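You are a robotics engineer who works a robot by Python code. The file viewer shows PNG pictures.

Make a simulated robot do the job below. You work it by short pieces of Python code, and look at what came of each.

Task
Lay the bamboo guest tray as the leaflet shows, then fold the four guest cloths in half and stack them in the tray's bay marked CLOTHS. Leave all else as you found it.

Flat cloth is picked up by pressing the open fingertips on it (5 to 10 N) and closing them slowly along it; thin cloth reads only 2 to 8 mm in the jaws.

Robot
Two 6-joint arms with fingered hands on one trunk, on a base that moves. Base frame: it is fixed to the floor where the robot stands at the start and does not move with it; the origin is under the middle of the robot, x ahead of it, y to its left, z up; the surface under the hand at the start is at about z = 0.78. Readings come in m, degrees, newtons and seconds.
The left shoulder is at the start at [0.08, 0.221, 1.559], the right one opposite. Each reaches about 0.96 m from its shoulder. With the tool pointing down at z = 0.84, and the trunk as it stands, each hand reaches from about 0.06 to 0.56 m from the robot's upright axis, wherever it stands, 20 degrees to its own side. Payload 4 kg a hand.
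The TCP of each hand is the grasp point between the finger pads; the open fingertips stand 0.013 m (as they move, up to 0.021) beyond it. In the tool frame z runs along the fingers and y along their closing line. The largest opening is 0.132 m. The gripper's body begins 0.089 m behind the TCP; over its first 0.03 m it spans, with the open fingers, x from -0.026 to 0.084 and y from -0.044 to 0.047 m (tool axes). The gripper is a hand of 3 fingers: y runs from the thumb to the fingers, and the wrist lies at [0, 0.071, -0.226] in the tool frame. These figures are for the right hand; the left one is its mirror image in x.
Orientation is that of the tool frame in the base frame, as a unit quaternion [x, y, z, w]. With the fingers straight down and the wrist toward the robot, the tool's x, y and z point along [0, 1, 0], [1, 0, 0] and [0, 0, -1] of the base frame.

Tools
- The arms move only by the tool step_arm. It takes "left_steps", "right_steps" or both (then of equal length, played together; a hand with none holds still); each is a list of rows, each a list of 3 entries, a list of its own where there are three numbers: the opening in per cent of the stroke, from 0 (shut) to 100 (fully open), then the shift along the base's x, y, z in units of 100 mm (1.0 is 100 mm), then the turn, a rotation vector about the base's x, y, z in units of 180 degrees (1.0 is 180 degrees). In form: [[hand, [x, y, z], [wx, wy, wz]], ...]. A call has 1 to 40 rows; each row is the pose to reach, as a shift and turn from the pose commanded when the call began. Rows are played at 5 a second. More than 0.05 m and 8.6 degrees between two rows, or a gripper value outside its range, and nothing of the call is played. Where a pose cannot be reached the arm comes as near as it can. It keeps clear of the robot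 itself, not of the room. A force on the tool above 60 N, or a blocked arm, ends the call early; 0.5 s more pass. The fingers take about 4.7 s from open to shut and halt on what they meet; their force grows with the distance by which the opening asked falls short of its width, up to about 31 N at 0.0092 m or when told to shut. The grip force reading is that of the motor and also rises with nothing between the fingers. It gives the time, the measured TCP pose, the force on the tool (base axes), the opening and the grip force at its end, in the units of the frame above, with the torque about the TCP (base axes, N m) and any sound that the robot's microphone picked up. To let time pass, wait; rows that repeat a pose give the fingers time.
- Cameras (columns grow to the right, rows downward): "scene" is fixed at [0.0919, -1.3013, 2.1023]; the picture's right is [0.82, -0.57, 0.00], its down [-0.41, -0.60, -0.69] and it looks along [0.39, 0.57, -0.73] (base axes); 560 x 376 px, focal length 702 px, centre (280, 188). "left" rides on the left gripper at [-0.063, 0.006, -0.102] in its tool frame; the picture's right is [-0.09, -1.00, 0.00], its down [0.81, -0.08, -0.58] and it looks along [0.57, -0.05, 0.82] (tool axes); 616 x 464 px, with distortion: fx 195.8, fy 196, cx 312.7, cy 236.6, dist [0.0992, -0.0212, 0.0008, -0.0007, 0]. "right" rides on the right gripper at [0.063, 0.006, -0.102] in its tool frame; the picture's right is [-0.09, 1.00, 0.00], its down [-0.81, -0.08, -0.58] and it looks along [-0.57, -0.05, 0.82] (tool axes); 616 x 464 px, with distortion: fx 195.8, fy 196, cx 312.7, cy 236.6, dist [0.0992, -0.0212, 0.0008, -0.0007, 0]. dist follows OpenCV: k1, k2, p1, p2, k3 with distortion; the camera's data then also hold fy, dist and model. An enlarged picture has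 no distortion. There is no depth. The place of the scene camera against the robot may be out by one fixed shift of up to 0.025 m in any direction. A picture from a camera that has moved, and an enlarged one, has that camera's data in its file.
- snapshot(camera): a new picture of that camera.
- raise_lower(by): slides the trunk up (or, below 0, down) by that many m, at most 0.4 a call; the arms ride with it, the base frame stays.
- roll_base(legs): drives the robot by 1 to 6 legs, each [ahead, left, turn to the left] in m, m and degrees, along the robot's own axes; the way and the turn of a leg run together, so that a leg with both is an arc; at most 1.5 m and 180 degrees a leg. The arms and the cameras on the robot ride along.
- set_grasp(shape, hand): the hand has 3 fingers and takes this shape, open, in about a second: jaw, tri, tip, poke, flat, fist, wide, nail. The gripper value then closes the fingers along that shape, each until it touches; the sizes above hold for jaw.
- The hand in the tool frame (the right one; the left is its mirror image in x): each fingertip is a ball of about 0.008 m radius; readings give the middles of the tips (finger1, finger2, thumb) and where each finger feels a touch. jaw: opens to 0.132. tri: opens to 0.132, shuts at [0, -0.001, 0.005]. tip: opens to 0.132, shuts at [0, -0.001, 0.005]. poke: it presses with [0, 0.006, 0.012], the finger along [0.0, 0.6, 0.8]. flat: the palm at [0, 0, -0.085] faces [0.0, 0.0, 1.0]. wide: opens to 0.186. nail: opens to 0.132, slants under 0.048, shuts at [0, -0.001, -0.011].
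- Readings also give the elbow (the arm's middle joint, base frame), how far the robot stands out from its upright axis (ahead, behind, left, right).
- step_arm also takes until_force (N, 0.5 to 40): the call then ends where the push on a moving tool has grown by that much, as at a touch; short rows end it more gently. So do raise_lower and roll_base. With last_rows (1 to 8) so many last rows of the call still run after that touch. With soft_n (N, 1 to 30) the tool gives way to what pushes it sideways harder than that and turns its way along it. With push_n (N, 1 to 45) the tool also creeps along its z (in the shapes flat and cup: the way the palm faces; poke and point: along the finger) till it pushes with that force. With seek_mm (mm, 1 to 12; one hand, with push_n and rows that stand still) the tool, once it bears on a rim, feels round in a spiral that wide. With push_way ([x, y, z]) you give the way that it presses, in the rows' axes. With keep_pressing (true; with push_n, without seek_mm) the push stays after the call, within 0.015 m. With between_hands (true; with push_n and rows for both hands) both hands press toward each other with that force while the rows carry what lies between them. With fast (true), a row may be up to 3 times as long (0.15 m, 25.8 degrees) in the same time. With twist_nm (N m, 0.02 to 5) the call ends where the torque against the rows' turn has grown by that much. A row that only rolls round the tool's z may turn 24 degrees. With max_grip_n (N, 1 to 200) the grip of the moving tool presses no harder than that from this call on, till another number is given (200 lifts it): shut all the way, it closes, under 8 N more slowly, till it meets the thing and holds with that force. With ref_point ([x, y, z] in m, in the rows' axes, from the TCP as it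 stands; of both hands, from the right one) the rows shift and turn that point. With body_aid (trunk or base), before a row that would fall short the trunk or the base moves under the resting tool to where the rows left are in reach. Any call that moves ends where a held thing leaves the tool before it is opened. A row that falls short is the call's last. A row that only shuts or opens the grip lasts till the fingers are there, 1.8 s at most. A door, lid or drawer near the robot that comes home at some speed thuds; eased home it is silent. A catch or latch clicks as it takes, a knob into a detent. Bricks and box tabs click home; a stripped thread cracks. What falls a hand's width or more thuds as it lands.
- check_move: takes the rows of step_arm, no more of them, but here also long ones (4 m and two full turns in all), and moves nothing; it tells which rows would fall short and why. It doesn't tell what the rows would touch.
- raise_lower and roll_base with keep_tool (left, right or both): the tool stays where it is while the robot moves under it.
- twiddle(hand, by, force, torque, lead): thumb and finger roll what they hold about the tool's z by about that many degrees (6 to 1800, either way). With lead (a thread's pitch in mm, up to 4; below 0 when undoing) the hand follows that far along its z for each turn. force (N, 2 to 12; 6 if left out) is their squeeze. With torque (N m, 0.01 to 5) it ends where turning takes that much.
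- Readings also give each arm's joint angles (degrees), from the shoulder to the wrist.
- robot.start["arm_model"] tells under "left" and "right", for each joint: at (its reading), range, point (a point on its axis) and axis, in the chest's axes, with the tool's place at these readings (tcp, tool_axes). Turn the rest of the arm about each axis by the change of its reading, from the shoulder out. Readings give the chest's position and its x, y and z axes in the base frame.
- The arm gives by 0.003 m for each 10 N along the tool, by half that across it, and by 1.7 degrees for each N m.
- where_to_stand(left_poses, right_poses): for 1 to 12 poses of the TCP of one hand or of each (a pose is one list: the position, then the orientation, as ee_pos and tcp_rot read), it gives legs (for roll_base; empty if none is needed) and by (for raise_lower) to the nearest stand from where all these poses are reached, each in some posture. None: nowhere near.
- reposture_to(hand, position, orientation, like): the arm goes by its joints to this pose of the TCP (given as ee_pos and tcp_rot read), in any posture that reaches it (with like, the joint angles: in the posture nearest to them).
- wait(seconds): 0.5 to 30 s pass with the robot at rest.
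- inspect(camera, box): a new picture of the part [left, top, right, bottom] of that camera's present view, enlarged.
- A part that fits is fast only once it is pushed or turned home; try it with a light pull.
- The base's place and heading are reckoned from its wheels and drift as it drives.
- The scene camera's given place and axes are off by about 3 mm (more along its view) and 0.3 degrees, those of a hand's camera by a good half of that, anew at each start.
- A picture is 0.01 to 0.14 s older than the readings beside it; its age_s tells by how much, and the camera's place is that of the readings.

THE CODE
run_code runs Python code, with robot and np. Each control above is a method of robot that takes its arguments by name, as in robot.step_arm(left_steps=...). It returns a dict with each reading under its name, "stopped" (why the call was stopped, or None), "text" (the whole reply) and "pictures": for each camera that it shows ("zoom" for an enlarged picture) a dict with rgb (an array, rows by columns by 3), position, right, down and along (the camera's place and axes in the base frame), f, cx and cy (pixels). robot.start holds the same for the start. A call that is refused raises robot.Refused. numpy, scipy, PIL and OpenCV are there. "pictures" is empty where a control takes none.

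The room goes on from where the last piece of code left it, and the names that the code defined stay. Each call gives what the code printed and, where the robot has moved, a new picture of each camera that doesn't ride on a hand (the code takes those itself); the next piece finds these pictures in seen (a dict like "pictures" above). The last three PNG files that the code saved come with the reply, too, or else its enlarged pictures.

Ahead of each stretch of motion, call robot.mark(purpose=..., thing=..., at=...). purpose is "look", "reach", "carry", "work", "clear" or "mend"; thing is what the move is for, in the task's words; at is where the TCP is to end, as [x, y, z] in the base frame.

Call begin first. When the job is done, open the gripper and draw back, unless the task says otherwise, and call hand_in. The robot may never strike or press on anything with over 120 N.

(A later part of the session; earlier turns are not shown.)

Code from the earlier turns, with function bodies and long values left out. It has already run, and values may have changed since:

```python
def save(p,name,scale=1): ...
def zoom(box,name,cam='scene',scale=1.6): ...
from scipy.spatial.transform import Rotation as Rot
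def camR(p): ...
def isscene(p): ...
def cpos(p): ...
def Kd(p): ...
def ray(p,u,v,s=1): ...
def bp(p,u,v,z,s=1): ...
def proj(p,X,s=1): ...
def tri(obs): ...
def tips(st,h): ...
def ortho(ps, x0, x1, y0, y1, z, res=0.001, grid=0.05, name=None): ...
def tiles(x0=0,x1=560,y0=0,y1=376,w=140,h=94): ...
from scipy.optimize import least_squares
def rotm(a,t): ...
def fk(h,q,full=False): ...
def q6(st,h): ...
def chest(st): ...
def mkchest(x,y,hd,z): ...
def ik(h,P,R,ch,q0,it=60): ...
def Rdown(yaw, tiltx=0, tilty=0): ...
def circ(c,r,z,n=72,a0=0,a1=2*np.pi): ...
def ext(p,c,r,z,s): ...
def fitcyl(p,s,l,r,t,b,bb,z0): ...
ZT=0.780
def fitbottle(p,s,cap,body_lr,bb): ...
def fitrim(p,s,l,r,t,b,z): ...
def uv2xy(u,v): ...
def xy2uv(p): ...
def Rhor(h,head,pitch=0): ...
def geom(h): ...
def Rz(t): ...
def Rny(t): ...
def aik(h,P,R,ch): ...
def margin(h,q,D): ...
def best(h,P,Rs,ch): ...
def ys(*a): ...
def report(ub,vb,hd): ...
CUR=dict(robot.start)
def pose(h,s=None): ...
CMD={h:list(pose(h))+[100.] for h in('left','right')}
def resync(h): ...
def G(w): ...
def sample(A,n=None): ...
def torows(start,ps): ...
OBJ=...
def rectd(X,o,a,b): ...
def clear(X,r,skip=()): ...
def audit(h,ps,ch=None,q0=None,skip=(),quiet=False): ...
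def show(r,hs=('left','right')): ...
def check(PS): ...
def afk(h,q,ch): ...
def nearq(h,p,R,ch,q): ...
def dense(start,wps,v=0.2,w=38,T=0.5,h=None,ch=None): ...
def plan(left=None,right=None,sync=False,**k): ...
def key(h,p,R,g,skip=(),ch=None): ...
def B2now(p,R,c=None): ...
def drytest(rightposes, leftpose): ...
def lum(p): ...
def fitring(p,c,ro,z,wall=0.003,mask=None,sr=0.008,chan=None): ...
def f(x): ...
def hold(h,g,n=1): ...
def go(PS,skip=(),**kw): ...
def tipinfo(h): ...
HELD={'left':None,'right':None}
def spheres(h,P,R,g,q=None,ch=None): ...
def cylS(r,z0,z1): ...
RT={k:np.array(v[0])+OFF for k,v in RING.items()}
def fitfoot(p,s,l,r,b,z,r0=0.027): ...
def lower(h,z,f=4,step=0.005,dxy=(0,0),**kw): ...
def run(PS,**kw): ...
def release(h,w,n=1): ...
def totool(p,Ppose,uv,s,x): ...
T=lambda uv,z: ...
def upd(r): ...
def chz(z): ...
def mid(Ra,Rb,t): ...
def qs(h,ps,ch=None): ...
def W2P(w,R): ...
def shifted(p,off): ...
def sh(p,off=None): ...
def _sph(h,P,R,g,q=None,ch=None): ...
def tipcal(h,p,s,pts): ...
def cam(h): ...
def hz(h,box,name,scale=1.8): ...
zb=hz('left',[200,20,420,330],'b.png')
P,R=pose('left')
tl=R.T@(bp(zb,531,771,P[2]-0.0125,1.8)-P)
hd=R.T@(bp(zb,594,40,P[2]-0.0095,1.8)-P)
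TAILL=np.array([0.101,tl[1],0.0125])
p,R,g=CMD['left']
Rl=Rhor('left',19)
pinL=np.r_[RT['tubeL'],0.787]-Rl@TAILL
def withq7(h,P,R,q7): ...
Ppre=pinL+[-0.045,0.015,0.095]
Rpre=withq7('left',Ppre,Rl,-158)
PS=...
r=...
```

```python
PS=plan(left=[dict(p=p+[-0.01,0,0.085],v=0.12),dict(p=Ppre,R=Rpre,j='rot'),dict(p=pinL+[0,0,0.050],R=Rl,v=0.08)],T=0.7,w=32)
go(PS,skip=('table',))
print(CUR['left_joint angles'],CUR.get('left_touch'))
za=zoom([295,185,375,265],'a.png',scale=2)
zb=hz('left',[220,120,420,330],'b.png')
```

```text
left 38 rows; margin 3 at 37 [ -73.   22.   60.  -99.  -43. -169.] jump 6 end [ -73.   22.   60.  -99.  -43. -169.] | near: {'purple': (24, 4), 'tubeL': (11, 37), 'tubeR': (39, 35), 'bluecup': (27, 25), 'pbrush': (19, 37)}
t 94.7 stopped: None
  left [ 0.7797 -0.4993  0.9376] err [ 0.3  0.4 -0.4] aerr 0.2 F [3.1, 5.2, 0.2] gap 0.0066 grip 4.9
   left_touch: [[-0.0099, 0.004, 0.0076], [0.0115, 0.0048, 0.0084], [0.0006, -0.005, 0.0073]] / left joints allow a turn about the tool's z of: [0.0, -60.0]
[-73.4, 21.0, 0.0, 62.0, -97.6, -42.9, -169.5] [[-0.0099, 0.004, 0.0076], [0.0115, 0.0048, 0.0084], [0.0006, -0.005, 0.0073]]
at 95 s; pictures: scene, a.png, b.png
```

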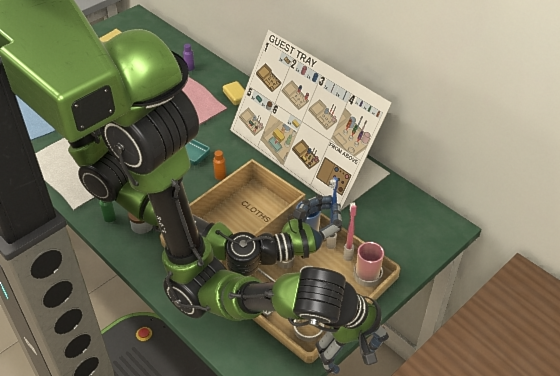

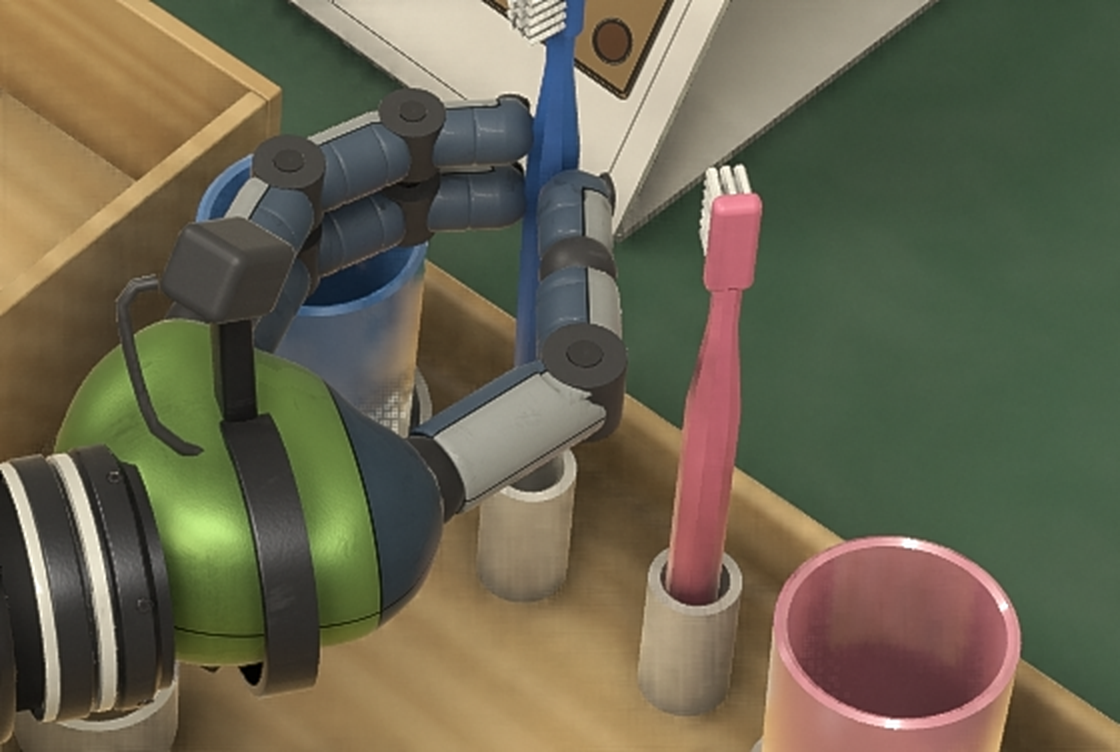

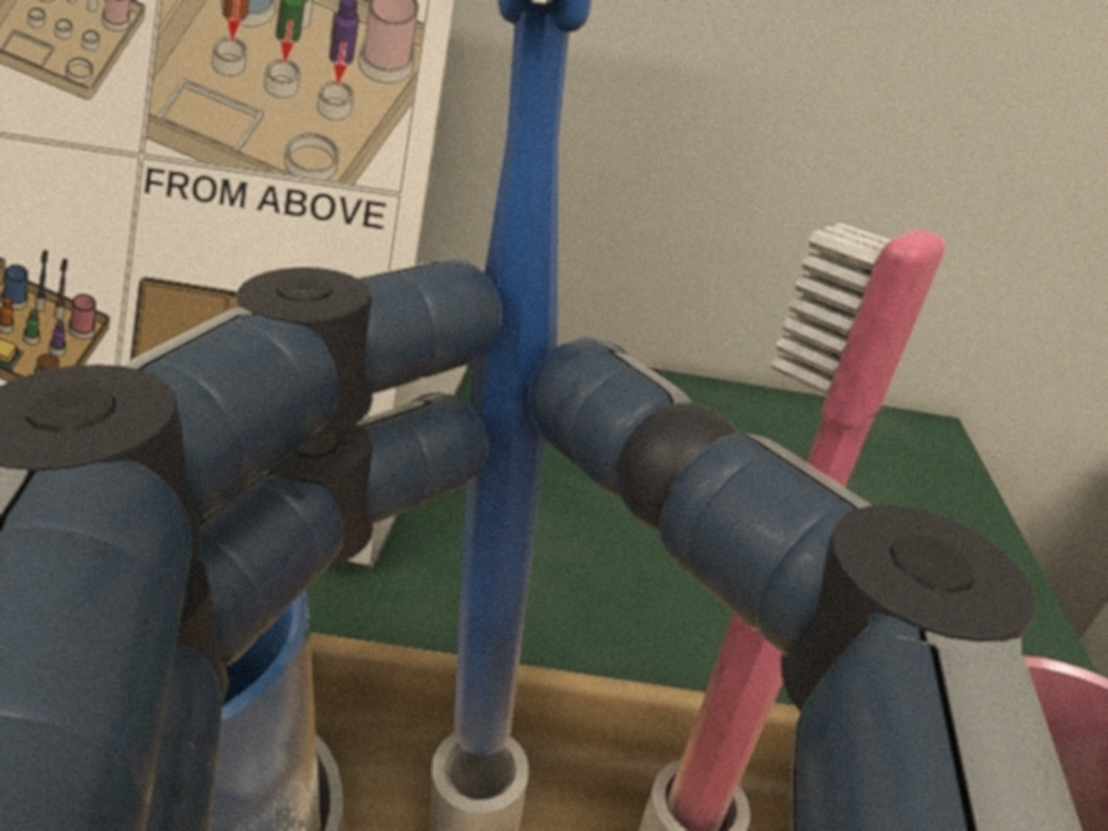

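```python
P,R=pose('left')
tb=fitrim(zb,1.8,432,529,734,810,0.826);print(tb,R.T@(np.r_[tb[0][:2],0.826]-P))
tlw=bp(zb,483,745,P[2]-0.1005,1.8);print('tail',tlw,R.T@(tlw-P),'d',(tb[0][:2]-tlw[:2])*1000)
# brush axis in the scene picture against the tube
s=sh(za)
for uv in[(526,362),(556,100)]:
    w=ray(s,*uv,2);c=s['position']
    for z in(0.87,0.89,0.95,0.97):print(uv,z,c+w*(z-c[2])/w[2])
print('tube scene',fitrim(s,2,480,577,437,504,0.826))
```

```text
(array([ 0.7934, -0.495 ,  0.0112]), np.float64(3.188472985987346)) [ 0.1116 -0.0002  0.0145]
tail [ 0.7926 -0.4952  0.8371] [ 0.1005 -0.0001  0.0137] d [0.7442 0.1463]
(526, 362) 0.87 [ 0.7879 -0.4976  0.87  ]
(526, 362) 0.89 [ 0.7767 -0.5105  0.89  ]
(526, 362) 0.95 [ 0.7428 -0.5495  0.95  ]
(526, 362) 0.97 [ 0.7315 -0.5625  0.97  ]
(556, 100) 0.87 [ 0.8476 -0.4321  0.87  ]
(556, 100) 0.89 [ 0.8354 -0.4462  0.89  ]
(556, 100) 0.95 [ 0.7986 -0.4884  0.95  ]
(556, 100) 0.97 [ 0.7864 -0.5024  0.97  ]
tube scene (array([ 0.7933, -0.4996,  0.0117]), np.float64(2.464677771961874))
at 95 s; pictures: none, as the robot has not moved
```

```python
p,R,g=CMD['left'];HH=HELD['left'];HELD['left']=None
for dz in(0,0.004,0.008):
    key('left',np.r_[p[:2],0.888+dz],R,G(0.018),ch=chest(CUR),skip=('table','tubeL','tubeR'))
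HELD['left']=HH
r=lower('left',0.895,f=3,dxy=(0.0005,0))
print(CUR.get('left_touch'))
za=zoom([295,185,375,265],'a.png',scale=2)
zb=hz('left',[150,120,420,380],'b.png')
```

```text
left 1 rows; margin 16 at 0 [ -73.   25.   46. -109.  -46. -153.] jump 0 end [ -73.   25.   46. -109.  -46. -153.] | near: {'bay': (16, 0), 'bluecup': (2, 0), 'pinkcup': (40, 0), 'pbrush': (16, 0)}
left 1 rows; margin 17 at 0 [ -73.   25.   47. -108.  -45. -155.] jump 0 end [ -73.   25.   47. -108.  -45. -155.] | near: {'bay': (19, 0), 'bluecup': (4, 0), 'pbrush': (16, 0)}
left 1 rows; margin 16 at 0 [ -73.   25.   49. -108.  -45. -156.] jump 0 end [ -73.   25.   49. -108.  -45. -156.] | near: {'bay': (22, 0), 'bluecup': (6, 0), 'pbrush': (16, 0)}
t 97.0 stopped: None
  left [ 0.7799 -0.4995  0.8954] err [0.  0.2 0.4] aerr 0.2 F [3.5, 5.1, -1.2] gap 0.0068 grip 5.0
   left_touch: [[-0.0102, 0.0047, 0.0082], [0.0111, 0.0047, 0.0076], [0.0004, -0.0052, 0.0069]] / left joints allow a turn about the tool's z of: [0.0, -30.0]
[[-0.0102, 0.0047, 0.0082], [0.0111, 0.0047, 0.0076], [0.0004, -0.0052, 0.0069]]
at 97 s; pictures: scene, a.png, b.png
```

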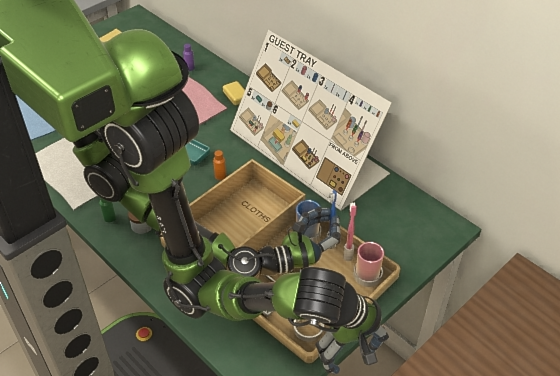

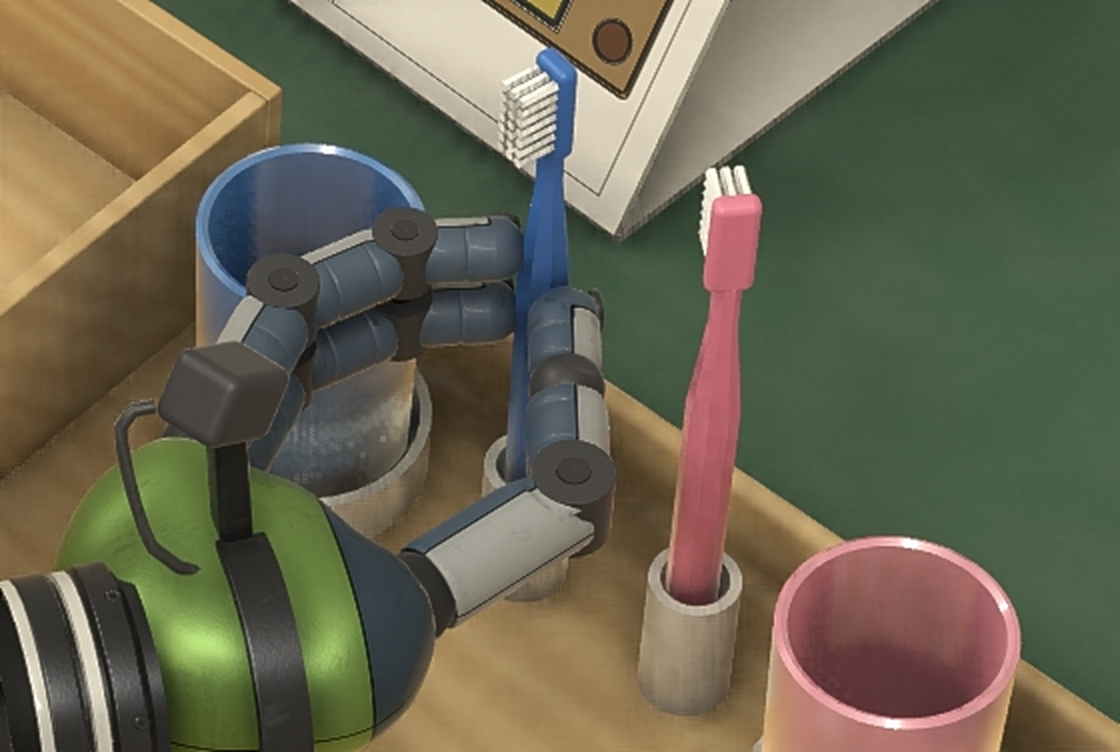

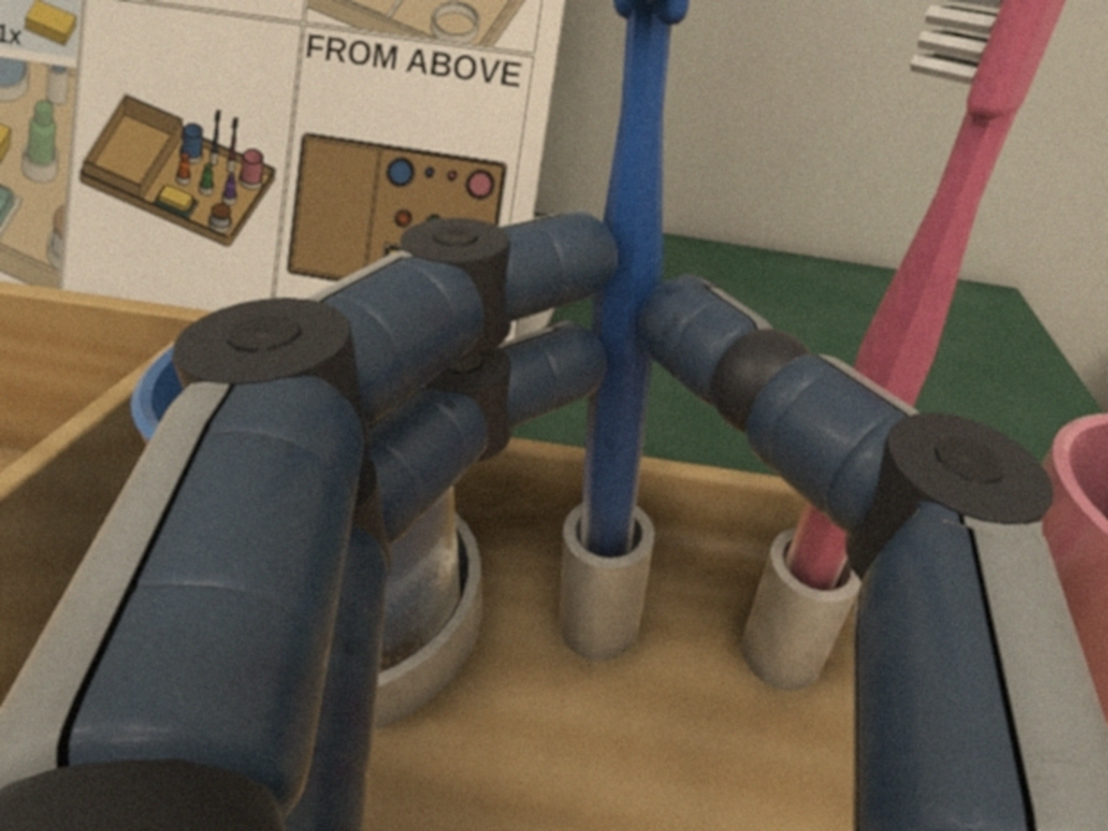

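```python
p,R,g=CMD['left'];HELD['left']=None;OBJ['bbrush']=(RT['tubeL'],0.008,0.97)
pur=np.array([0.859,0.314])
CMD['left'][2]=G(0.02)
Pb=p-R[:,2]*0.055+[0,0.005,0.045];Rb=withq7('left',Pb,R,-162)
Pc=np.array([0.71,-0.40,0.965]);Rc=withq7('left',Pc,mid(R,Rdown(-96),0.15),-155)
PS=plan(left=[dict(p=p-R[:,2]*0.025+[0,0,0.014],v=0.08),dict(p=Pb,R=Rb,v=0.15),dict(p=[0.72,0.0,0.95],R=Rdown(-130,-12),j='rot',g=G(0.05)),dict(p=[*pur,0.915],R=Rdown(-96),g=G(0.056)),dict(p=[*pur,0.89],v=0.1)])
q,m,C=audit('left',PS['left']);audit('left',PS['left'][4:]);print(np.c_[qs('left',PS['left'])[:,:6],[a[0] for a in PS['left']]][::2])
for y in(-180,-195,-210):key('left',[*RT['b3'],0.845],Rdown(y),G(0.045),ch=chest(CUR))
```

```text
left 35 rows; margin 8 at 22 [ -10.   10.  120.  -25. -107. -145.] jump 8 end [  19.   40.   60.  -33.  -77. -124.] | near: {'wall': (37, 33), 'bay': (22, 0), 'purple': (22, 34), 'bluecup': (7, 0), 'pbrush': (18, 0), 'bbrush': (4, 0)}
left 31 rows; margin 8 at 18 [ -10.   10.  120.  -25. -107. -145.] jump 17 end [  19.   40.   60.  -33.  -77. -124.] | near: {'wall': (37, 29), 'purple': (22, 30), 'bbrush': (35, 2)}
[[ -73.       24.       49.     -107.      -45.     -156.        0.7771   -0.5007    0.8967]
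 [ -76.       22.       56.     -102.      -46.     -161.        0.7568   -0.507     0.9106]
 [ -78.       19.       68.      -93.      -49.     -162.        0.7334   -0.5065    0.934 ]
 [ -78.       18.       74.      -86.      -58.     -160.        0.7272   -0.471     0.9408]
 [ -76.       18.       79.      -81.      -68.     -158.        0.7265   -0.4239    0.9417]
 [ -72.       17.       85.      -75.      -77.     -156.        0.7258   -0.3755    0.9427]
 [ -67.       16.       92.      -70.      -85.     -154.        0.725    -0.3253    0.9437]
 [ -60.       14.       99.      -64.      -92.     -152.        0.7242   -0.2729    0.9447]
 [ -52.       12.      106.      -57.      -98.     -149.        0.7234   -0.2177    0.9458]
 [ -40.       11.      113.      -49.     -102.     -147.        0.7224   -0.1588    0.9469]
 [ -27.       10.      118.      -38.     -105.     -146.        0.7215   -0.0947    0.9482]
 [ -10.       10.      120.      -25.     -107.     -145.        0.7218   -0.0233    0.9491]
 [   1.       13.      114.      -22.     -105.     -145.        0.7419    0.0495    0.9445]
 [   7.       19.      105.      -24.      -99.     -143.        0.7733    0.1204    0.9366]
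 [  12.       25.       93.      -26.      -93.     -139.        0.8047    0.1914    0.9287]
 [  16.       33.       78.      -29.      -86.     -133.        0.8361    0.2623    0.9208]
 [  19.       39.       64.      -32.      -79.     -126.        0.8574    0.3103    0.9041]
 [  19.       40.       60.      -33.      -77.     -124.        0.859     0.314     0.89  ]]
left 1 rows; margin 7 at 0 [ -70.   50.   34.  -37.  -67. -110.] jump 0 end [ -70.   50.   34.  -37.  -67. -110.] | near: {'pinkcup': (14, 0)}
left 1 rows; margin 13 at 0 [ -69.   45.   43.  -31.  -61. -127.] jump 0 end [ -69.   45.   43.  -31.  -61. -127.] | near: {'pinkcup': (17, 0)}
left 1 rows; margin 18 at 0 [ -68.   42.   49.  -21.  -56. -146.] jump 0 end [ -68.   42.   49.  -21.  -56. -146.] | near: {'pinkcup': (25, 0)}
at 97 s; pictures: none, as the robot has not moved
```

```python
PS=plan(left=[dict(p=p-R[:,2]*0.025+[0,0,0.014],v=0.08),dict(p=Pb,R=Rb,v=0.15),dict(p=[0.74,0.0,0.945],R=Rdown(-128),j='rot',g=G(0.05)),dict(p=[*pur,0.915],R=Rdown(-98),g=G(0.056)),dict(p=[*pur,0.89],v=0.1)])
q,m,C=audit('left',PS['left'][3:]);assert m>5 and min(v[0] for v in C.values())>0.015
assert 'every row' in check(PS)['text']
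robot.mark(purpose='clear',thing='blue toothbrush',at=[float(x) for x in Pb])
run({'left':hold('left',G(0.02),2)})
za=zoom([295,185,375,265],'a.png',scale=1.5)
robot.mark(purpose='reach',thing='purple bottle',at=[*pur,0.838])
run(PS)
zb=hz('left',[230,120,400,300],'b.png',1.5)
zc=zoom([290,175,400,290],'c.png',scale=1.6)
```

```text
left 31 rows; margin 10 at 0 [ -77.   21.   62.  -97.  -47. -162.] jump 11 end [  19.   39.   61.  -32.  -76. -126.] | near: {'wall': (37, 29), 'purple': (22, 30), 'pbrush': (37, 0), 'bbrush': (31, 0)}
check: left hand would fall short: row 6, 7 (row 6: the arm would meet the other arm; short by 0.016 m and 7.0 degrees; another posture of the arm reaches the last pose; with body_aid the robot looks for a place from which the rows are in reach)
left fingertips at the last pose, as now bent (base frame): [[0.846, 0.306, 0.885], [0.87, 0.302, 0.885], [0.861, 0.326, 0.886]]
Traceback (most recent call last):
  File "code67", line 4, in <module>
    assert 'every row' in check(PS)['text']
           ^^^^^^^^^^^^^^^^^^^^^^^^^^^^^^^^
AssertionError
at 97 s; pictures: scene
```

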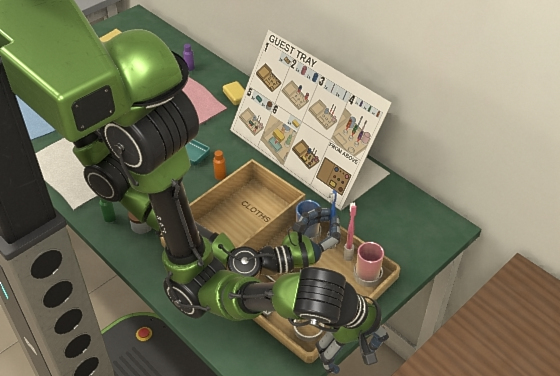

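```python
PS=plan(left=[dict(p=p-R[:,2]*0.02+[0,0,0.016],v=0.08),dict(p=Ppre+[-0.008,0.012,-0.012],R=Rpre,v=0.15),dict(p=[0.74,0.0,0.945],R=Rdown(-128),j='rot',g=G(0.05)),dict(p=[*pur,0.915],R=Rdown(-98),g=G(0.056)),dict(p=[*pur,0.89],v=0.1)])
audit('left',PS['left'][:4]);q,m,C=audit('left',PS['left'][3:]);assert m>4 and min(v[0] for v in C.values())>0.012
assert 'every row' in check(PS)['text']
robot.mark(purpose='clear',thing='blue toothbrush',at=[float(x) for x in Ppre])
run({'left':hold('left',G(0.02),2)})
za=zoom([295,185,375,265],'a.png',scale=1.5)
robot.mark(purpose='reach',thing='purple bottle',at=[*pur,0.838])
run(PS)
zb=hz('left',[230,120,400,300],'b.png',1.5)
zc=zoom([290,175,400,290],'c.png',scale=1.6)
```

```text
left 4 rows; margin 10 at 3 [ -76.   20.   63.  -97.  -45. -162.] jump 7 end [ -76.   20.   63.  -97.  -45. -162.] | near: {'bay': (22, 0), 'bluecup': (7, 0), 'pbrush': (18, 0), 'bbrush': (3, 0)}
left 32 rows; margin 10 at 0 [ -76.   20.   63.  -97.  -45. -162.] jump 13 end [  19.   39.   61.  -32.  -76. -126.] | near: {'wall': (37, 30), 'purple': (22, 31), 'bluecup': (33, 0), 'pbrush': (33, 0), 'bbrush': (16, 0)}
check: every row is in reach
left fingertips at the last pose, as now bent (base frame): [[0.846, 0.306, 0.885], [0.87, 0.302, 0.885], [0.861, 0.326, 0.886]]
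t 98.3 stopped: None
  left [ 0.7798 -0.4995  0.8953] err [-0.1  0.2  0.3] aerr 0.2 F [3.3, 5.3, -0.5] gap 0.0192 grip 0.1
   left_mean force: [3.33, 5.26, -0.74] / right_mean force: [0.09, 0.12, -0.42] / left joints allow a turn about the tool's z of: [0.0, -30.0]
t 106.2 stopped: None
  left [0.859  0.3159 0.8902] err [0.  1.9 0.2] aerr 0.1 F [0.1, -1.1, 0.1] gap 0.0552 grip 0.0
   left joints allow a turn about the tool's z of: [40.0, -60.0]
at 106 s; pictures: scene, a.png, b.png, c.png
```

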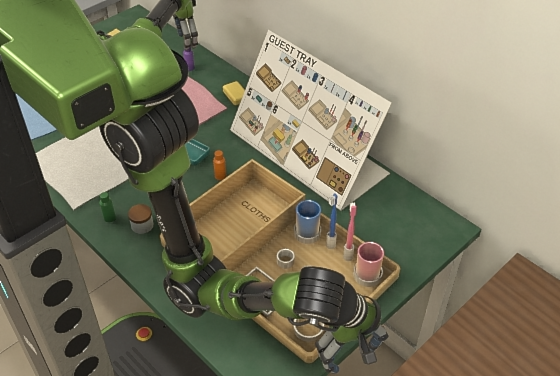

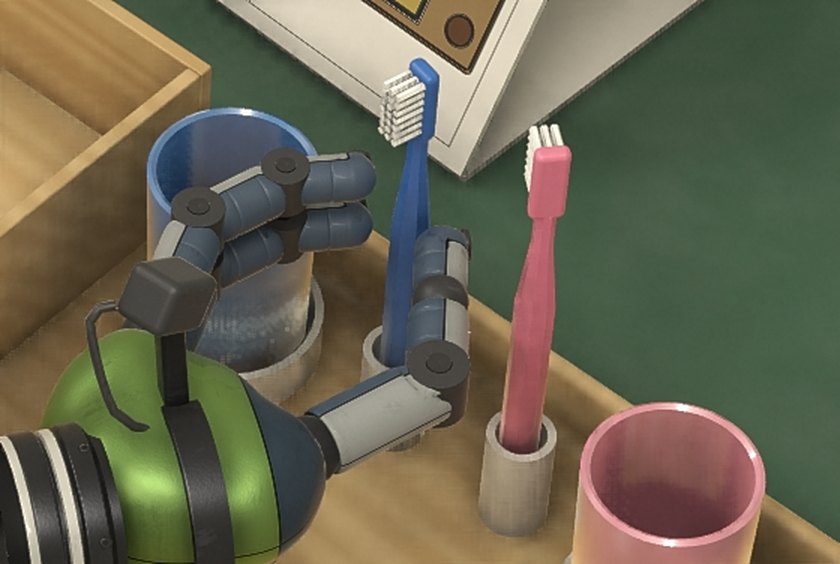

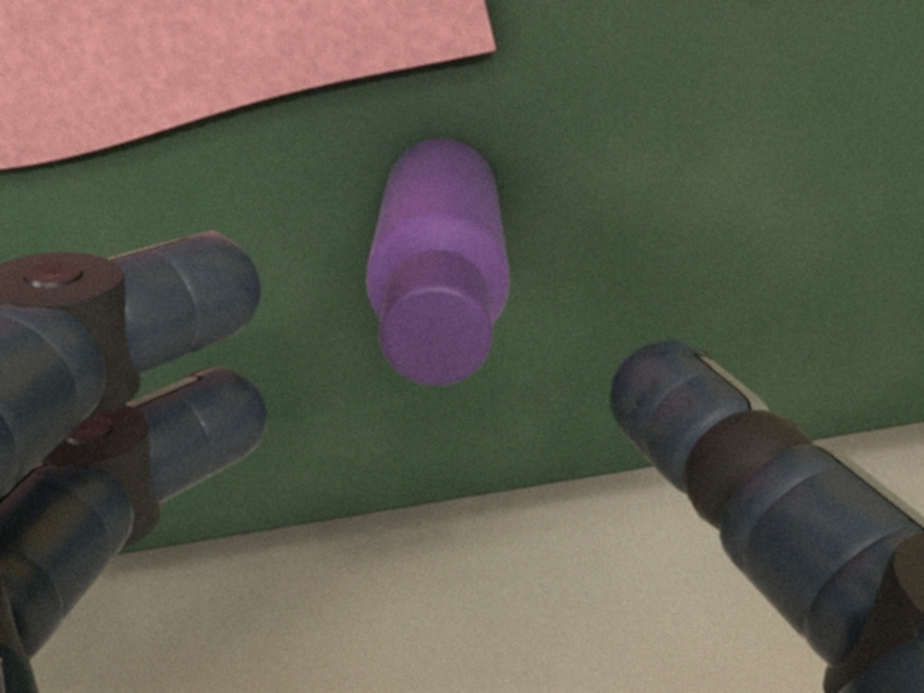

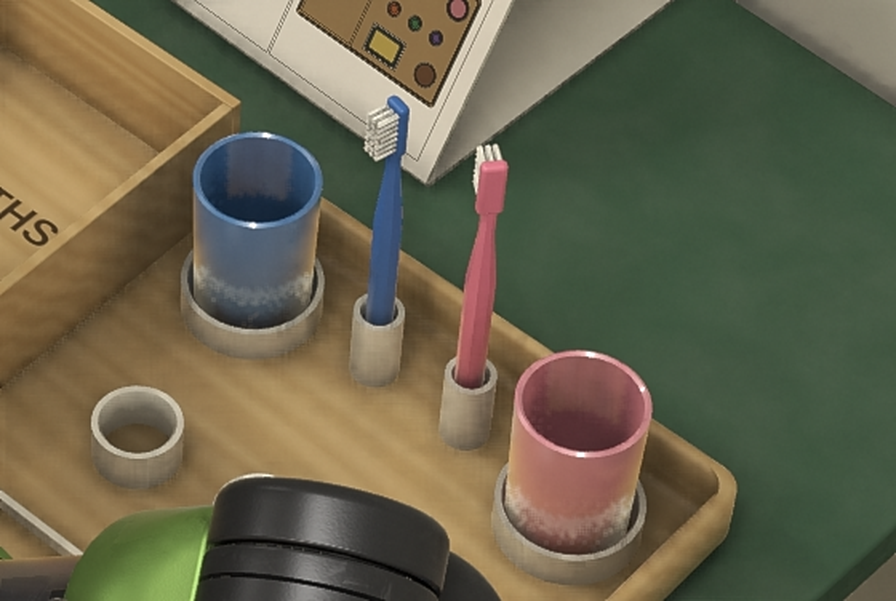

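```python
c=fitrim(zb,1.5,379,493,288,385,0.8635);print(c)
def aim(h,xy,R=None,ytool=0.0):
    e=(pose(h)[0]-CMD[h][0])[:2];R=CMD[h][1] if R is None else R
    return np.array(xy[:2])-e-R[:2,1]*ytool
xy=aim('left',c[0],ytool=0.001);assert np.linalg.norm(xy-CMD['left'][0][:2])<0.008
go(plan(left=[dict(p=[*xy,0.838],v=0.1,g=G(0.048))],T=0.4))
run({'left':hold('left',0,2)},max_grip_n=10)
assert 0.018<CUR['left_finger_gap']<0.032
zg=pose('left')[0][2]-ZT;print(zg)
HELD['left']=dict(w=0.025,s=cylS(0.015,-0.025,zg));OBJ.pop('purple')
Rb3=Rdown(-200);tg=RT['b3']-Rb3[:2,1]*0.001+[0,-0.0005]
PS=plan(left=[dict(p=[xy[0]-0.01,xy[1]-0.005,0.90],v=0.14),dict(p=[0.73,0.0,0.945],R=Rdown(-135)),dict(p=[0.675,-0.42,0.945],R=Rdown(-185)),dict(p=[*tg,0.915],R=Rb3),dict(p=[*tg,0.875],v=0.09)],v=0.22)
q,m,C=audit('left',PS['left'],skip=('table',));r=check(PS)
if m>5 and min(v[0] for v in C.values())>0.012 and 'every row' in r['text']:
    robot.mark(purpose='carry',thing='purple bottle',at=[*tg,0.845])
    run(PS)
    zb=hz('left',[230,130,400,300],'b.png',1.8)
    za=zoom([305,255,365,315],'a.png',scale=1.5)
```

```text
(array([0.8628, 0.3151, 0.0103]), np.float64(1.5980356730374865))
left 5 rows; margin 22 at 4 [  19.   40.   52.  -34.  -69. -121.] jump 3 end [  19.   40.   52.  -34.  -69. -121.] | near: {'wall': (33, 4), 'purple': (9, 4)}
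t 108.4 stopped: None
  left [0.863  0.3146 0.8382] err [0.1 0.4 0.2] aerr 0.2 F [0.0, -0.5, 0.5] gap 0.0478 grip 0.0
   left joints allow a turn about the tool's z of: [40.0, -40.0]
t 110.3 stopped: None
  left [0.8629 0.3145 0.838 ] err [-0.   0.3 -0. ] aerr 0.2 F [0.4, -0.4, 0.8] gap 0.0236 grip 9.8
   left_mean force: [0.09, -0.4, 0.69] / left_touch: [[-0.0083, 0.0146, 0.0052], [0.008, 0.0153, 0.0053], [0.0009, -0.0124, 0.0041]] / right_mean force: [0.09, 0.2, -0.4] / left joints allow a turn about the tool's z of: [40.0, -40.0]
0.05799999999999994
left 29 rows; margin 16 at 14 [ -34.    5.  124.  -30.  -99. -143.] jump 11 end [ -69.   44.   50.  -27.  -64. -136.] | near: {'wall': (34, 0), 'bay': (31, 15), 'orange': (23, 14), 'pinkcup': (36, 28), 'pbrush': (40, 23), 'bbrush': (38, 22)}
check: every row is in reach
left fingertips at the last pose, as now bent (base frame): [[0.693, -0.598, 0.87], [0.685, -0.621, 0.87], [0.725, -0.623, 0.872]]
t 117.2 stopped: None
  left [ 0.7076 -0.617   0.8745] err [ 0.3 -0.  -0.5] aerr 0.1 F [0.4, -0.9, -0.3] gap 0.0234 grip 10.1
   left_touch: [[-0.0076, 0.0157, 0.0049], [0.0073, 0.0151, 0.0046], [-0.0003, -0.012, 0.0039]] / left joints allow a turn about the tool's z of: [30.0, -40.0]
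at 117 s; pictures: scene, b.png, a.png
```

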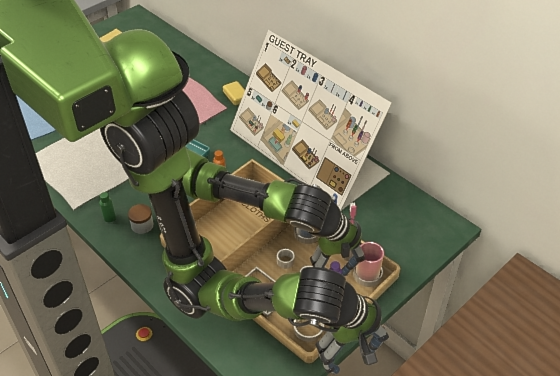

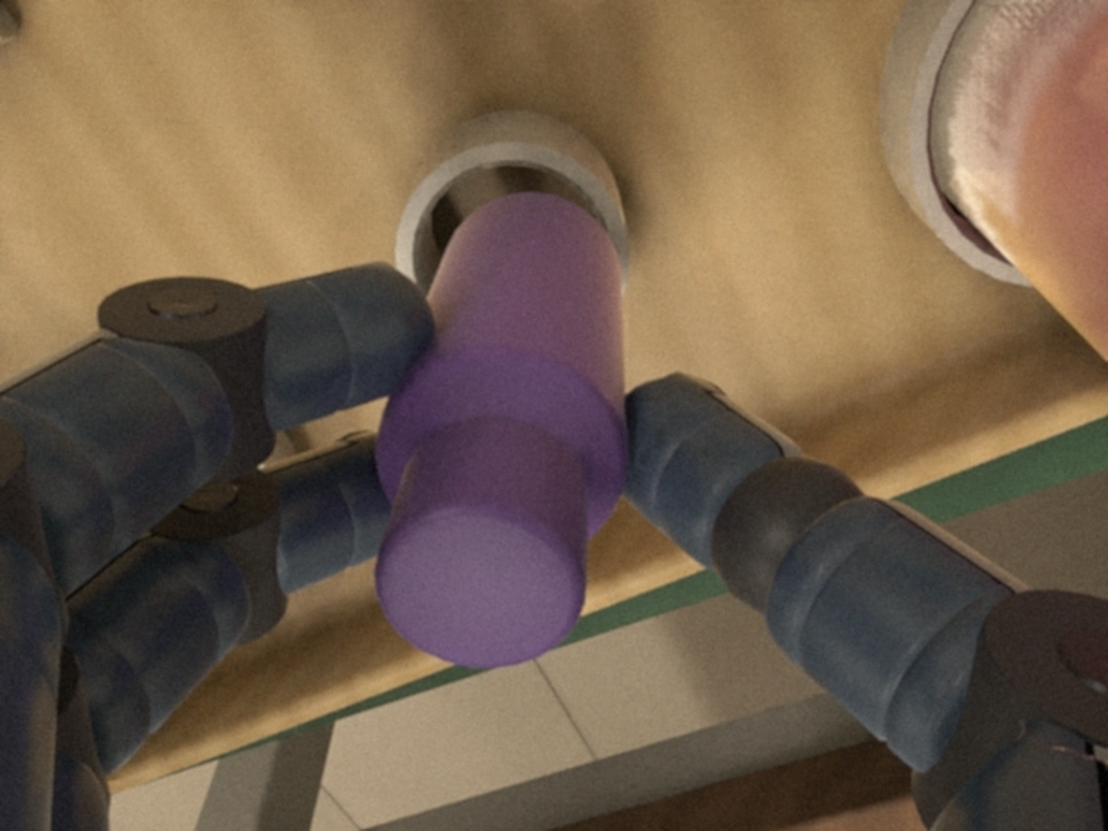

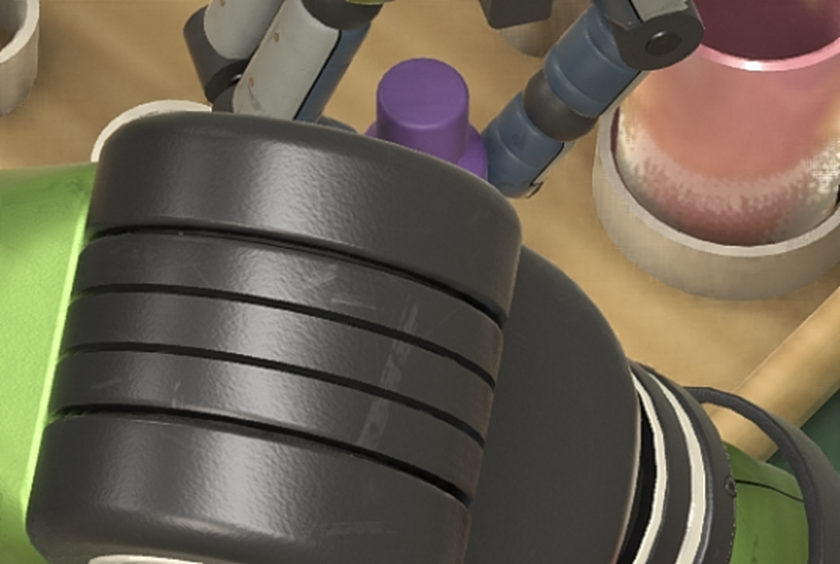

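```python
def fitpts(p,s,pts,z,r=None):
    X=np.array([bp(p,*uv,z,s)[:2] for uv in pts])
    if r is None:
        o=least_squares(lambda x:np.linalg.norm(X-x[:2],axis=1)-x[2],np.r_[X.mean(0),0.02]);return o.x[:2],o.x[2],np.abs(o.fun).max()
    c0=X.mean(0);d=c0-cpos(p)[:2];c0=c0+0.7*r*d/np.linalg.norm(d)
    o=least_squares(lambda x:np.linalg.norm(X-x,axis=1)-r,c0);return o.x,r,np.abs(o.fun).max()
P,R=pose('left');TT=lambda xy,z:(R.T@(np.r_[xy[:2],z]-P))
zf=P[2]-zg
cap=fitrim(zb,1.8,376,586,510,667,zf+0.0835);print('cap',cap,TT(cap[0],zf+0.0835))
ring=fitpts(zb,1.8,[(395,252),(410,200),(455,157),(510,141),(570,157),(612,200),(627,252)],0.807);print('ring',ring,TT(ring[0],0.807))
ft=fitpts(zb,1.8,[(460,228),(490,201),(535,192),(580,208),(608,240)],zf+0.001,0.015);print('foot',ft,TT(ft[0],zf))
print(fitpts(zb,1.8,[(460,228),(490,201),(535,192),(580,208),(608,240)],zf+0.001))
```

```text
cap (array([ 0.7036, -0.6152,  0.0105]), np.float64(2.0565433235494766)) [-0.0003  0.0044 -0.0255]
ring (array([ 0.7043, -0.615 ]), np.float64(0.02071182954581735), np.float64(0.00024718906229992746)) [-0.0007  0.0037  0.0675]
foot (array([ 0.7077, -0.6154]), 0.015, np.float64(0.00023719658208838992)) [-0.0014  0.0003  0.058 ]
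(array([ 0.708 , -0.6147]), np.float64(0.014401958965741328), np.float64(6.749878788038163e-05))
at 117 s; pictures: none, as the robot has not moved
```

```python
def seat(h,foot,top,target,depth,f=4,first=0.002):
    P,R=pose(h);p,Rc,g=CMD[h];foot=np.array(foot);a=R@(np.array(top)-foot);a/=np.linalg.norm(a)
    dR=Rot.from_rotvec(np.cross(a,[0,0,1.])).as_matrix();fw=P+R@foot
    pn=p+(np.r_[target[:2],fw[2]]-dR@R@foot-P);Rn=dR@Rc
    zs=list(np.arange(first+0.005,depth+1e-6,0.005))
    if not zs or zs[-1]<depth-0.001: zs.append(depth)
    ps=[(pn-[0,0,first],Rn,g)]+[(pn-[0,0,z],Rn,g) for z in zs]
    r=run({h:ps},until_force=f);P,R=pose(h);print('foot z %.4f'%(P+R@foot)[2]);return r
r=seat('left',[-0.0011,0.0006,0.058],[-0.0003,0.0044,-0.0255],ring[0],0.034)
zb=hz('left',[230,130,400,300],'b.png',1.4)
```

```text
t 119.5 stopped: stopped in row 8 (left hand): the force on the tool changed by as much as was asked; the commanded pose now lies on the row's line, as far along as the tool got
  left [ 0.7071 -0.6167  0.8451] err [ 0.2 -0.1  0. ] aerr 0.2 F [-0.1, -0.4, 0.4] gap 0.0226 grip 9.7
   left_touch: [[-0.0079, 0.0132, 0.0048], [0.0078, 0.0141, 0.0058], [-0.0002, -0.0132, 0.0038]] / left joints allow a turn about the tool's z of: [30.0, -30.0] / stopped in row 8 (left hand): the force on the tool changed by as much as was asked; the commanded pose now lies on the row's line, as far along as the tool got
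foot z 0.7872
at 119 s; pictures: scene, b.png
```

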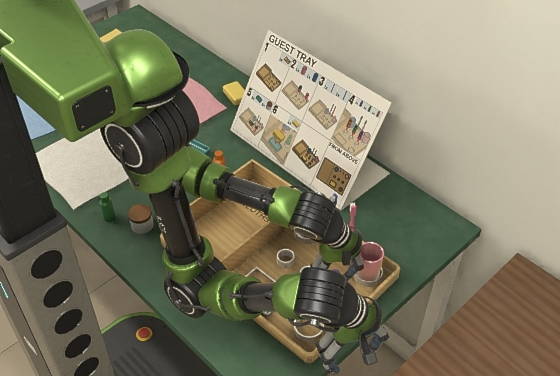

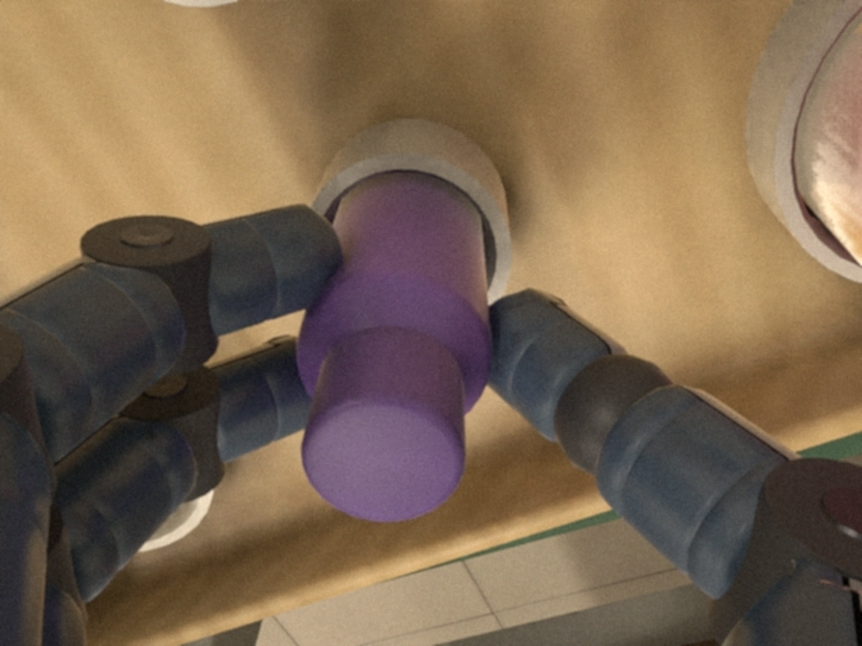

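```python
HH=HELD['left'];HELD['left']=None
FR=np.array([0.5825,-0.5217])+[-0.002,0.004];DI=np.array([0.677,-0.020])+[-0.002,0.006];SO=np.array([0.910,0.108])+[-0.002,0.008]
for zc in(1.355,1.45):
    print('zc',zc)
    for nm,h,pp,y,g in[('dish','left',[*DI,0.798],110,0.118),('dish up','left',[*DI,0.89],110,0.1),('frame','left',[*FR,0.806],102.5,0.11),('frame up','left',[*FR,0.89],102.5,0.1),('soap long','left',[*SO,0.80],86,0.1),('soap long up','left',[*SO,0.86],86,0.1),('soap short','left',[*SO,0.80],176,0.07),('frame12','left',[*FR,0.812],12.5,0.06),('dishR','right',[*DI,0.798],-70,0.118),('frameR','right',[*FR,0.806],-77.5,0.11),('frameR up','right',[*FR,0.88],-77.5,0.11)]:
        print(nm,end=' ');key(h,pp,Rdown(y),G(g),ch=chz(zc),skip=('table','soap'))
HELD['left']=HH
```

```text
zc 1.355
dish left 1 rows; margin 16 at 0 [  8.  -4. 108.  41. -99. 101.] jump 0 end [  8.  -4. 108.  41. -99. 101.] | near: {}
dish up left 1 rows; margin 5 at 0 [   8.   -1.  120.   43. -110.  112.] jump 0 end [   8.   -1.  120.   43. -110.  112.] | near: {}
frame left 1 rows; margin 14 at 0 [-68.  14.  88.  14. -64. 158.] jump 0 end [-68.  14.  88.  14. -64. 158.] | near: {'bay': (18, 0)}
frame up left 1 rows; margin 10 at 0 [-68.  16.  99.  13. -77. 162.] jump 0 end [-68.  16.  99.  13. -77. 162.] | near: {'bay': (38, 0)}
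soap long far 0.7231690667831018
soap long up left 1 rows; margin 10 at 0 [  12.   47.   41.   37. -105.   69.] jump 0 end [  12.   47.   41.   37. -105.   69.] | near: {'wall': (-2, 0), 'leaflet': (37, 0)}
soap short left 1 rows; margin 19 at 0 [  9.  27.  67.  17. -57. 153.] jump 0 end [  9.  27.  67.  17. -57. 153.] | near: {'wall': (14, 0)}
frame12 left 1 rows; margin 6 at 0 [ -63.   29.   66.   38. -109.   74.] jump 0 end [ -63.   29.   66.   38. -109.   74.] | near: {}
dishR right 1 rows; margin 39 at 0 [-43.  20.  77.  34. -76. 121.] jump 0 end [-43.  20.  77.  34. -76. 121.] | near: {}
frameR right 1 rows; margin -8 at 0 [  36.  -24.  126.   37. -123.   67.] jump 0 end [  36.  -24.  126.   37. -123.   67.] | near: {'bay': (19, 0)}
frameR up right 1 rows; margin -19 at 0 [  36.  -21.  137.   44. -134.   78.] jump 0 end [  36.  -21.  137.   44. -134.   78.] | near: {'bay': (27, 0)}
zc 1.45
dish left 1 rows; margin 28 at 0 [  7.  -4.  92.  40. -87.  91.] jump 0 end [  7.  -4.  92.  40. -87.  91.] | near: {}
dish up left 1 rows; margin 17 at 0 [  8.  -4. 108.  41. -98. 101.] jump 0 end [  8.  -4. 108.  41. -98. 101.] | near: {}
frame left 1 rows; margin 19 at 0 [-68.  14.  71.  17. -48. 153.] jump 0 end [-68.  14.  71.  17. -48. 153.] | near: {'bay': (18, 0)}
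frame up left 1 rows; margin 14 at 0 [-68.  13.  86.  14. -62. 158.] jump 0 end [-68.  13.  86.  14. -62. 158.] | near: {'bay': (38, 0)}
soap long far 0.7711522754845227
soap long up far 0.739790598600997
soap short left 1 rows; margin 13 at 0 [  9.  32.  43.  23. -39. 144.] jump 0 end [  9.  32.  43.  23. -39. 144.] | near: {'wall': (14, 0)}
frame12 left 1 rows; margin 13 at 0 [-63.  33.  43.  36. -94.  62.] jump 0 end [-63.  33.  43.  36. -94.  62.] | near: {}
dishR right 1 rows; margin 28 at 0 [-43.  23.  57.  38. -62. 110.] jump 0 end [-43.  23.  57.  38. -62. 110.] | near: {}
frameR right 1 rows; margin 5 at 0 [  36.  -23.  110.   33. -110.   57.] jump 0 end [  36.  -23.  110.   33. -110.   57.] | near: {'bay': (19, 0)}
frameR up right 1 rows; margin -6 at 0 [  36.  -24.  122.   36. -121.   64.] jump 0 end [  36.  -24.  122.   36. -121.   64.] | near: {'bay': (27, 0)}
at 119 s; pictures: none, as the robot has not moved
```

```python
robot.mark(purpose='clear',thing='purple bottle',at=[*RT['b3'],0.92])
release('left',0.042)
OBJ['purple']=(RT['b3'],0.015,0.871)
r=upd(robot.raise_lower(by=0.075))
for h in CMD: resync(h)
show(r);print(CUR['chest position'])
gr=np.array([0.3959,-0.1169])+[-0.003,0.004];OBJ['green']=(gr,0.015,0.864);OBJ['jar']=(np.array([0.4485,-0.1802]),0.028,0.827)
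p,R,g=CMD['left']
WL=[dict(p=[0.665,-0.40,0.965],R=Rdown(-175),j=1),dict(p=[0.78,0.19,0.95],R=Rdown(140),j=1,g=G(0.118))]
WR=[dict(t=1.6),dict(p=[0.60,-0.52,0.97],R=Rdown(-140),j=1),dict(p=[*gr,0.925],R=Rdown(-50),j=1,g=G(0.052)),dict(p=[*gr,0.89],v=0.1)]
PS=plan(left=WL,right=WR,w=42,v=0.22)
for h in PS: audit(h,PS[h]);print(np.c_[qs(h,PS[h])[:,:6],[a[0] for a in PS[h]]][::3])
r=check(PS)
```

```text
t 120.7 stopped: None
  left [ 0.7073 -0.6159  0.8452] err [0.4 0.7 0.1] aerr 0.2 F [0.1, -0.6, 0.2] gap 0.0408 grip 0.1
   left_mean force: [-0.21, -0.71, 0.37] / right_mean force: [-0.21, 0.15, -0.07] / left joints allow a turn about the tool's z of: [30.0, -30.0]
t 122.1 stopped: None
  left [ 0.7067 -0.6161  0.9192] err [0. 0. 0.] aerr 0.0 F [-0.5, -0.7, -0.8] gap 0.0408 grip 0.1
  right [ 0.5687 -0.8308  1.034 ] err [0. 0. 0.] aerr 0.0 F [0.3, 0.2, -0.4] gap 0.0542 grip 0.0
[0.2786, -0.2855, 1.429]
left 47 rows; margin 16 at 0 [ -68.   44.   46.  -26.  -61. -134.] jump 12 end [ 25.  21.  90.  39. -96. 114.] | near: {'wall': (28, 31), 'leaflet': (-9, 32), 'pbrush': (22, 2), 'bbrush': (21, 3), 'purple': (37, 0)}
[[ -68.       44.       46.      -26.      -61.     -134.        0.7079   -0.607     0.9198]
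 [ -64.       27.       78.      -29.      -78.     -133.        0.7003   -0.5012    0.9363]
 [ -60.       15.      101.      -31.      -90.     -128.        0.6731   -0.4066    0.9622]
 [ -54.       14.      101.      -26.      -92.     -110.        0.7045   -0.4017    0.9635]
 [ -47.       15.      100.      -21.      -92.      -91.        0.7491   -0.3929    0.9703]
 [ -40.       15.       99.      -15.      -92.      -72.        0.7995   -0.3693    0.9815]
 [ -34.       16.       98.      -10.      -93.      -53.        0.8503   -0.3284    0.9935]
 [ -27.       16.       97.       -4.      -93.      -35.        0.8953   -0.2709    1.0028]
 [ -21.       17.       96.        1.      -93.      -16.        0.9288   -0.1999    1.0072]
 [ -14.       17.       96.        6.      -94.        3.        0.9465   -0.1212    1.0054]
 [  -8.       18.       95.       12.      -94.       21.        0.9465   -0.0416    0.9975]
 [  -1.       18.       94.       17.      -95.       40.        0.9296    0.0321    0.9851]
 [   6.       19.       93.       23.      -95.       59.        0.899     0.0942    0.9707]
 [  12.       19.       92.       28.      -96.       78.        0.8596    0.1411    0.9579]
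 [  19.       20.       91.       34.      -96.       97.        0.8173    0.1725    0.9501]
 [  25.       20.       90.       38.      -96.      113.        0.7827    0.1889    0.9498]]
right 47 rows; margin 4 at 16 [ 38. -27. 143.  36. -96. 124.] jump 10 end [-72.  -8. 115.  29. -79. 133.] | near: {'green': (21, 32)}
[[  81.        4.      128.       33.     -104.      140.        0.5687   -0.8308    1.034 ]
 [  81.        4.      128.       33.     -104.      140.        0.5687   -0.8308    1.034 ]
 [  81.        4.      128.       33.     -104.      140.        0.5687   -0.8308    1.034 ]
 [  78.        1.      130.       34.     -104.      139.        0.5833   -0.8068    1.0253]
 [  63.      -10.      136.       35.     -101.      133.        0.6244   -0.695     0.9937]
 [  45.      -24.      142.       36.      -97.      126.        0.618    -0.5705    0.9739]
 [  19.      -26.      141.       35.      -93.      126.        0.6236   -0.4613    0.9589]
 [ -10.      -20.      134.       33.      -91.      129.        0.6245   -0.3393    0.9433]
 [ -36.      -15.      128.       31.      -88.      132.        0.568    -0.2256    0.9333]
 [ -58.      -10.      123.       30.      -86.      135.        0.4695   -0.1446    0.9273]
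 [ -72.       -8.      117.       29.      -82.      134.        0.3933   -0.113     0.9055]
 [ -72.       -8.      115.       29.      -79.      133.        0.3929   -0.1129    0.89  ]
 [ -72.       -8.      115.       29.      -79.      133.        0.3929   -0.1129    0.89  ]
 [ -72.       -8.      115.       29.      -79.      133.        0.3929   -0.1129    0.89  ]
 [ -72.       -8.      115.       29.      -79.      133.        0.3929   -0.1129    0.89  ]
 [ -72.       -8.      115.       29.      -79.      133.        0.3929   -0.1129    0.89  ]]
Traceback (most recent call last):
  File "code73", line 14, in <module>
    r=check(PS)
  File "code14", line 84, in check
    r=robot.check_move(**{h+'_steps':torows(CMD[h],ps) for h,ps in PS.items()});print('check:',r['text'][:600]);return r
Refused: the rows must be a list of 1 to 40 entries
at 122 s; pictures: scene
```

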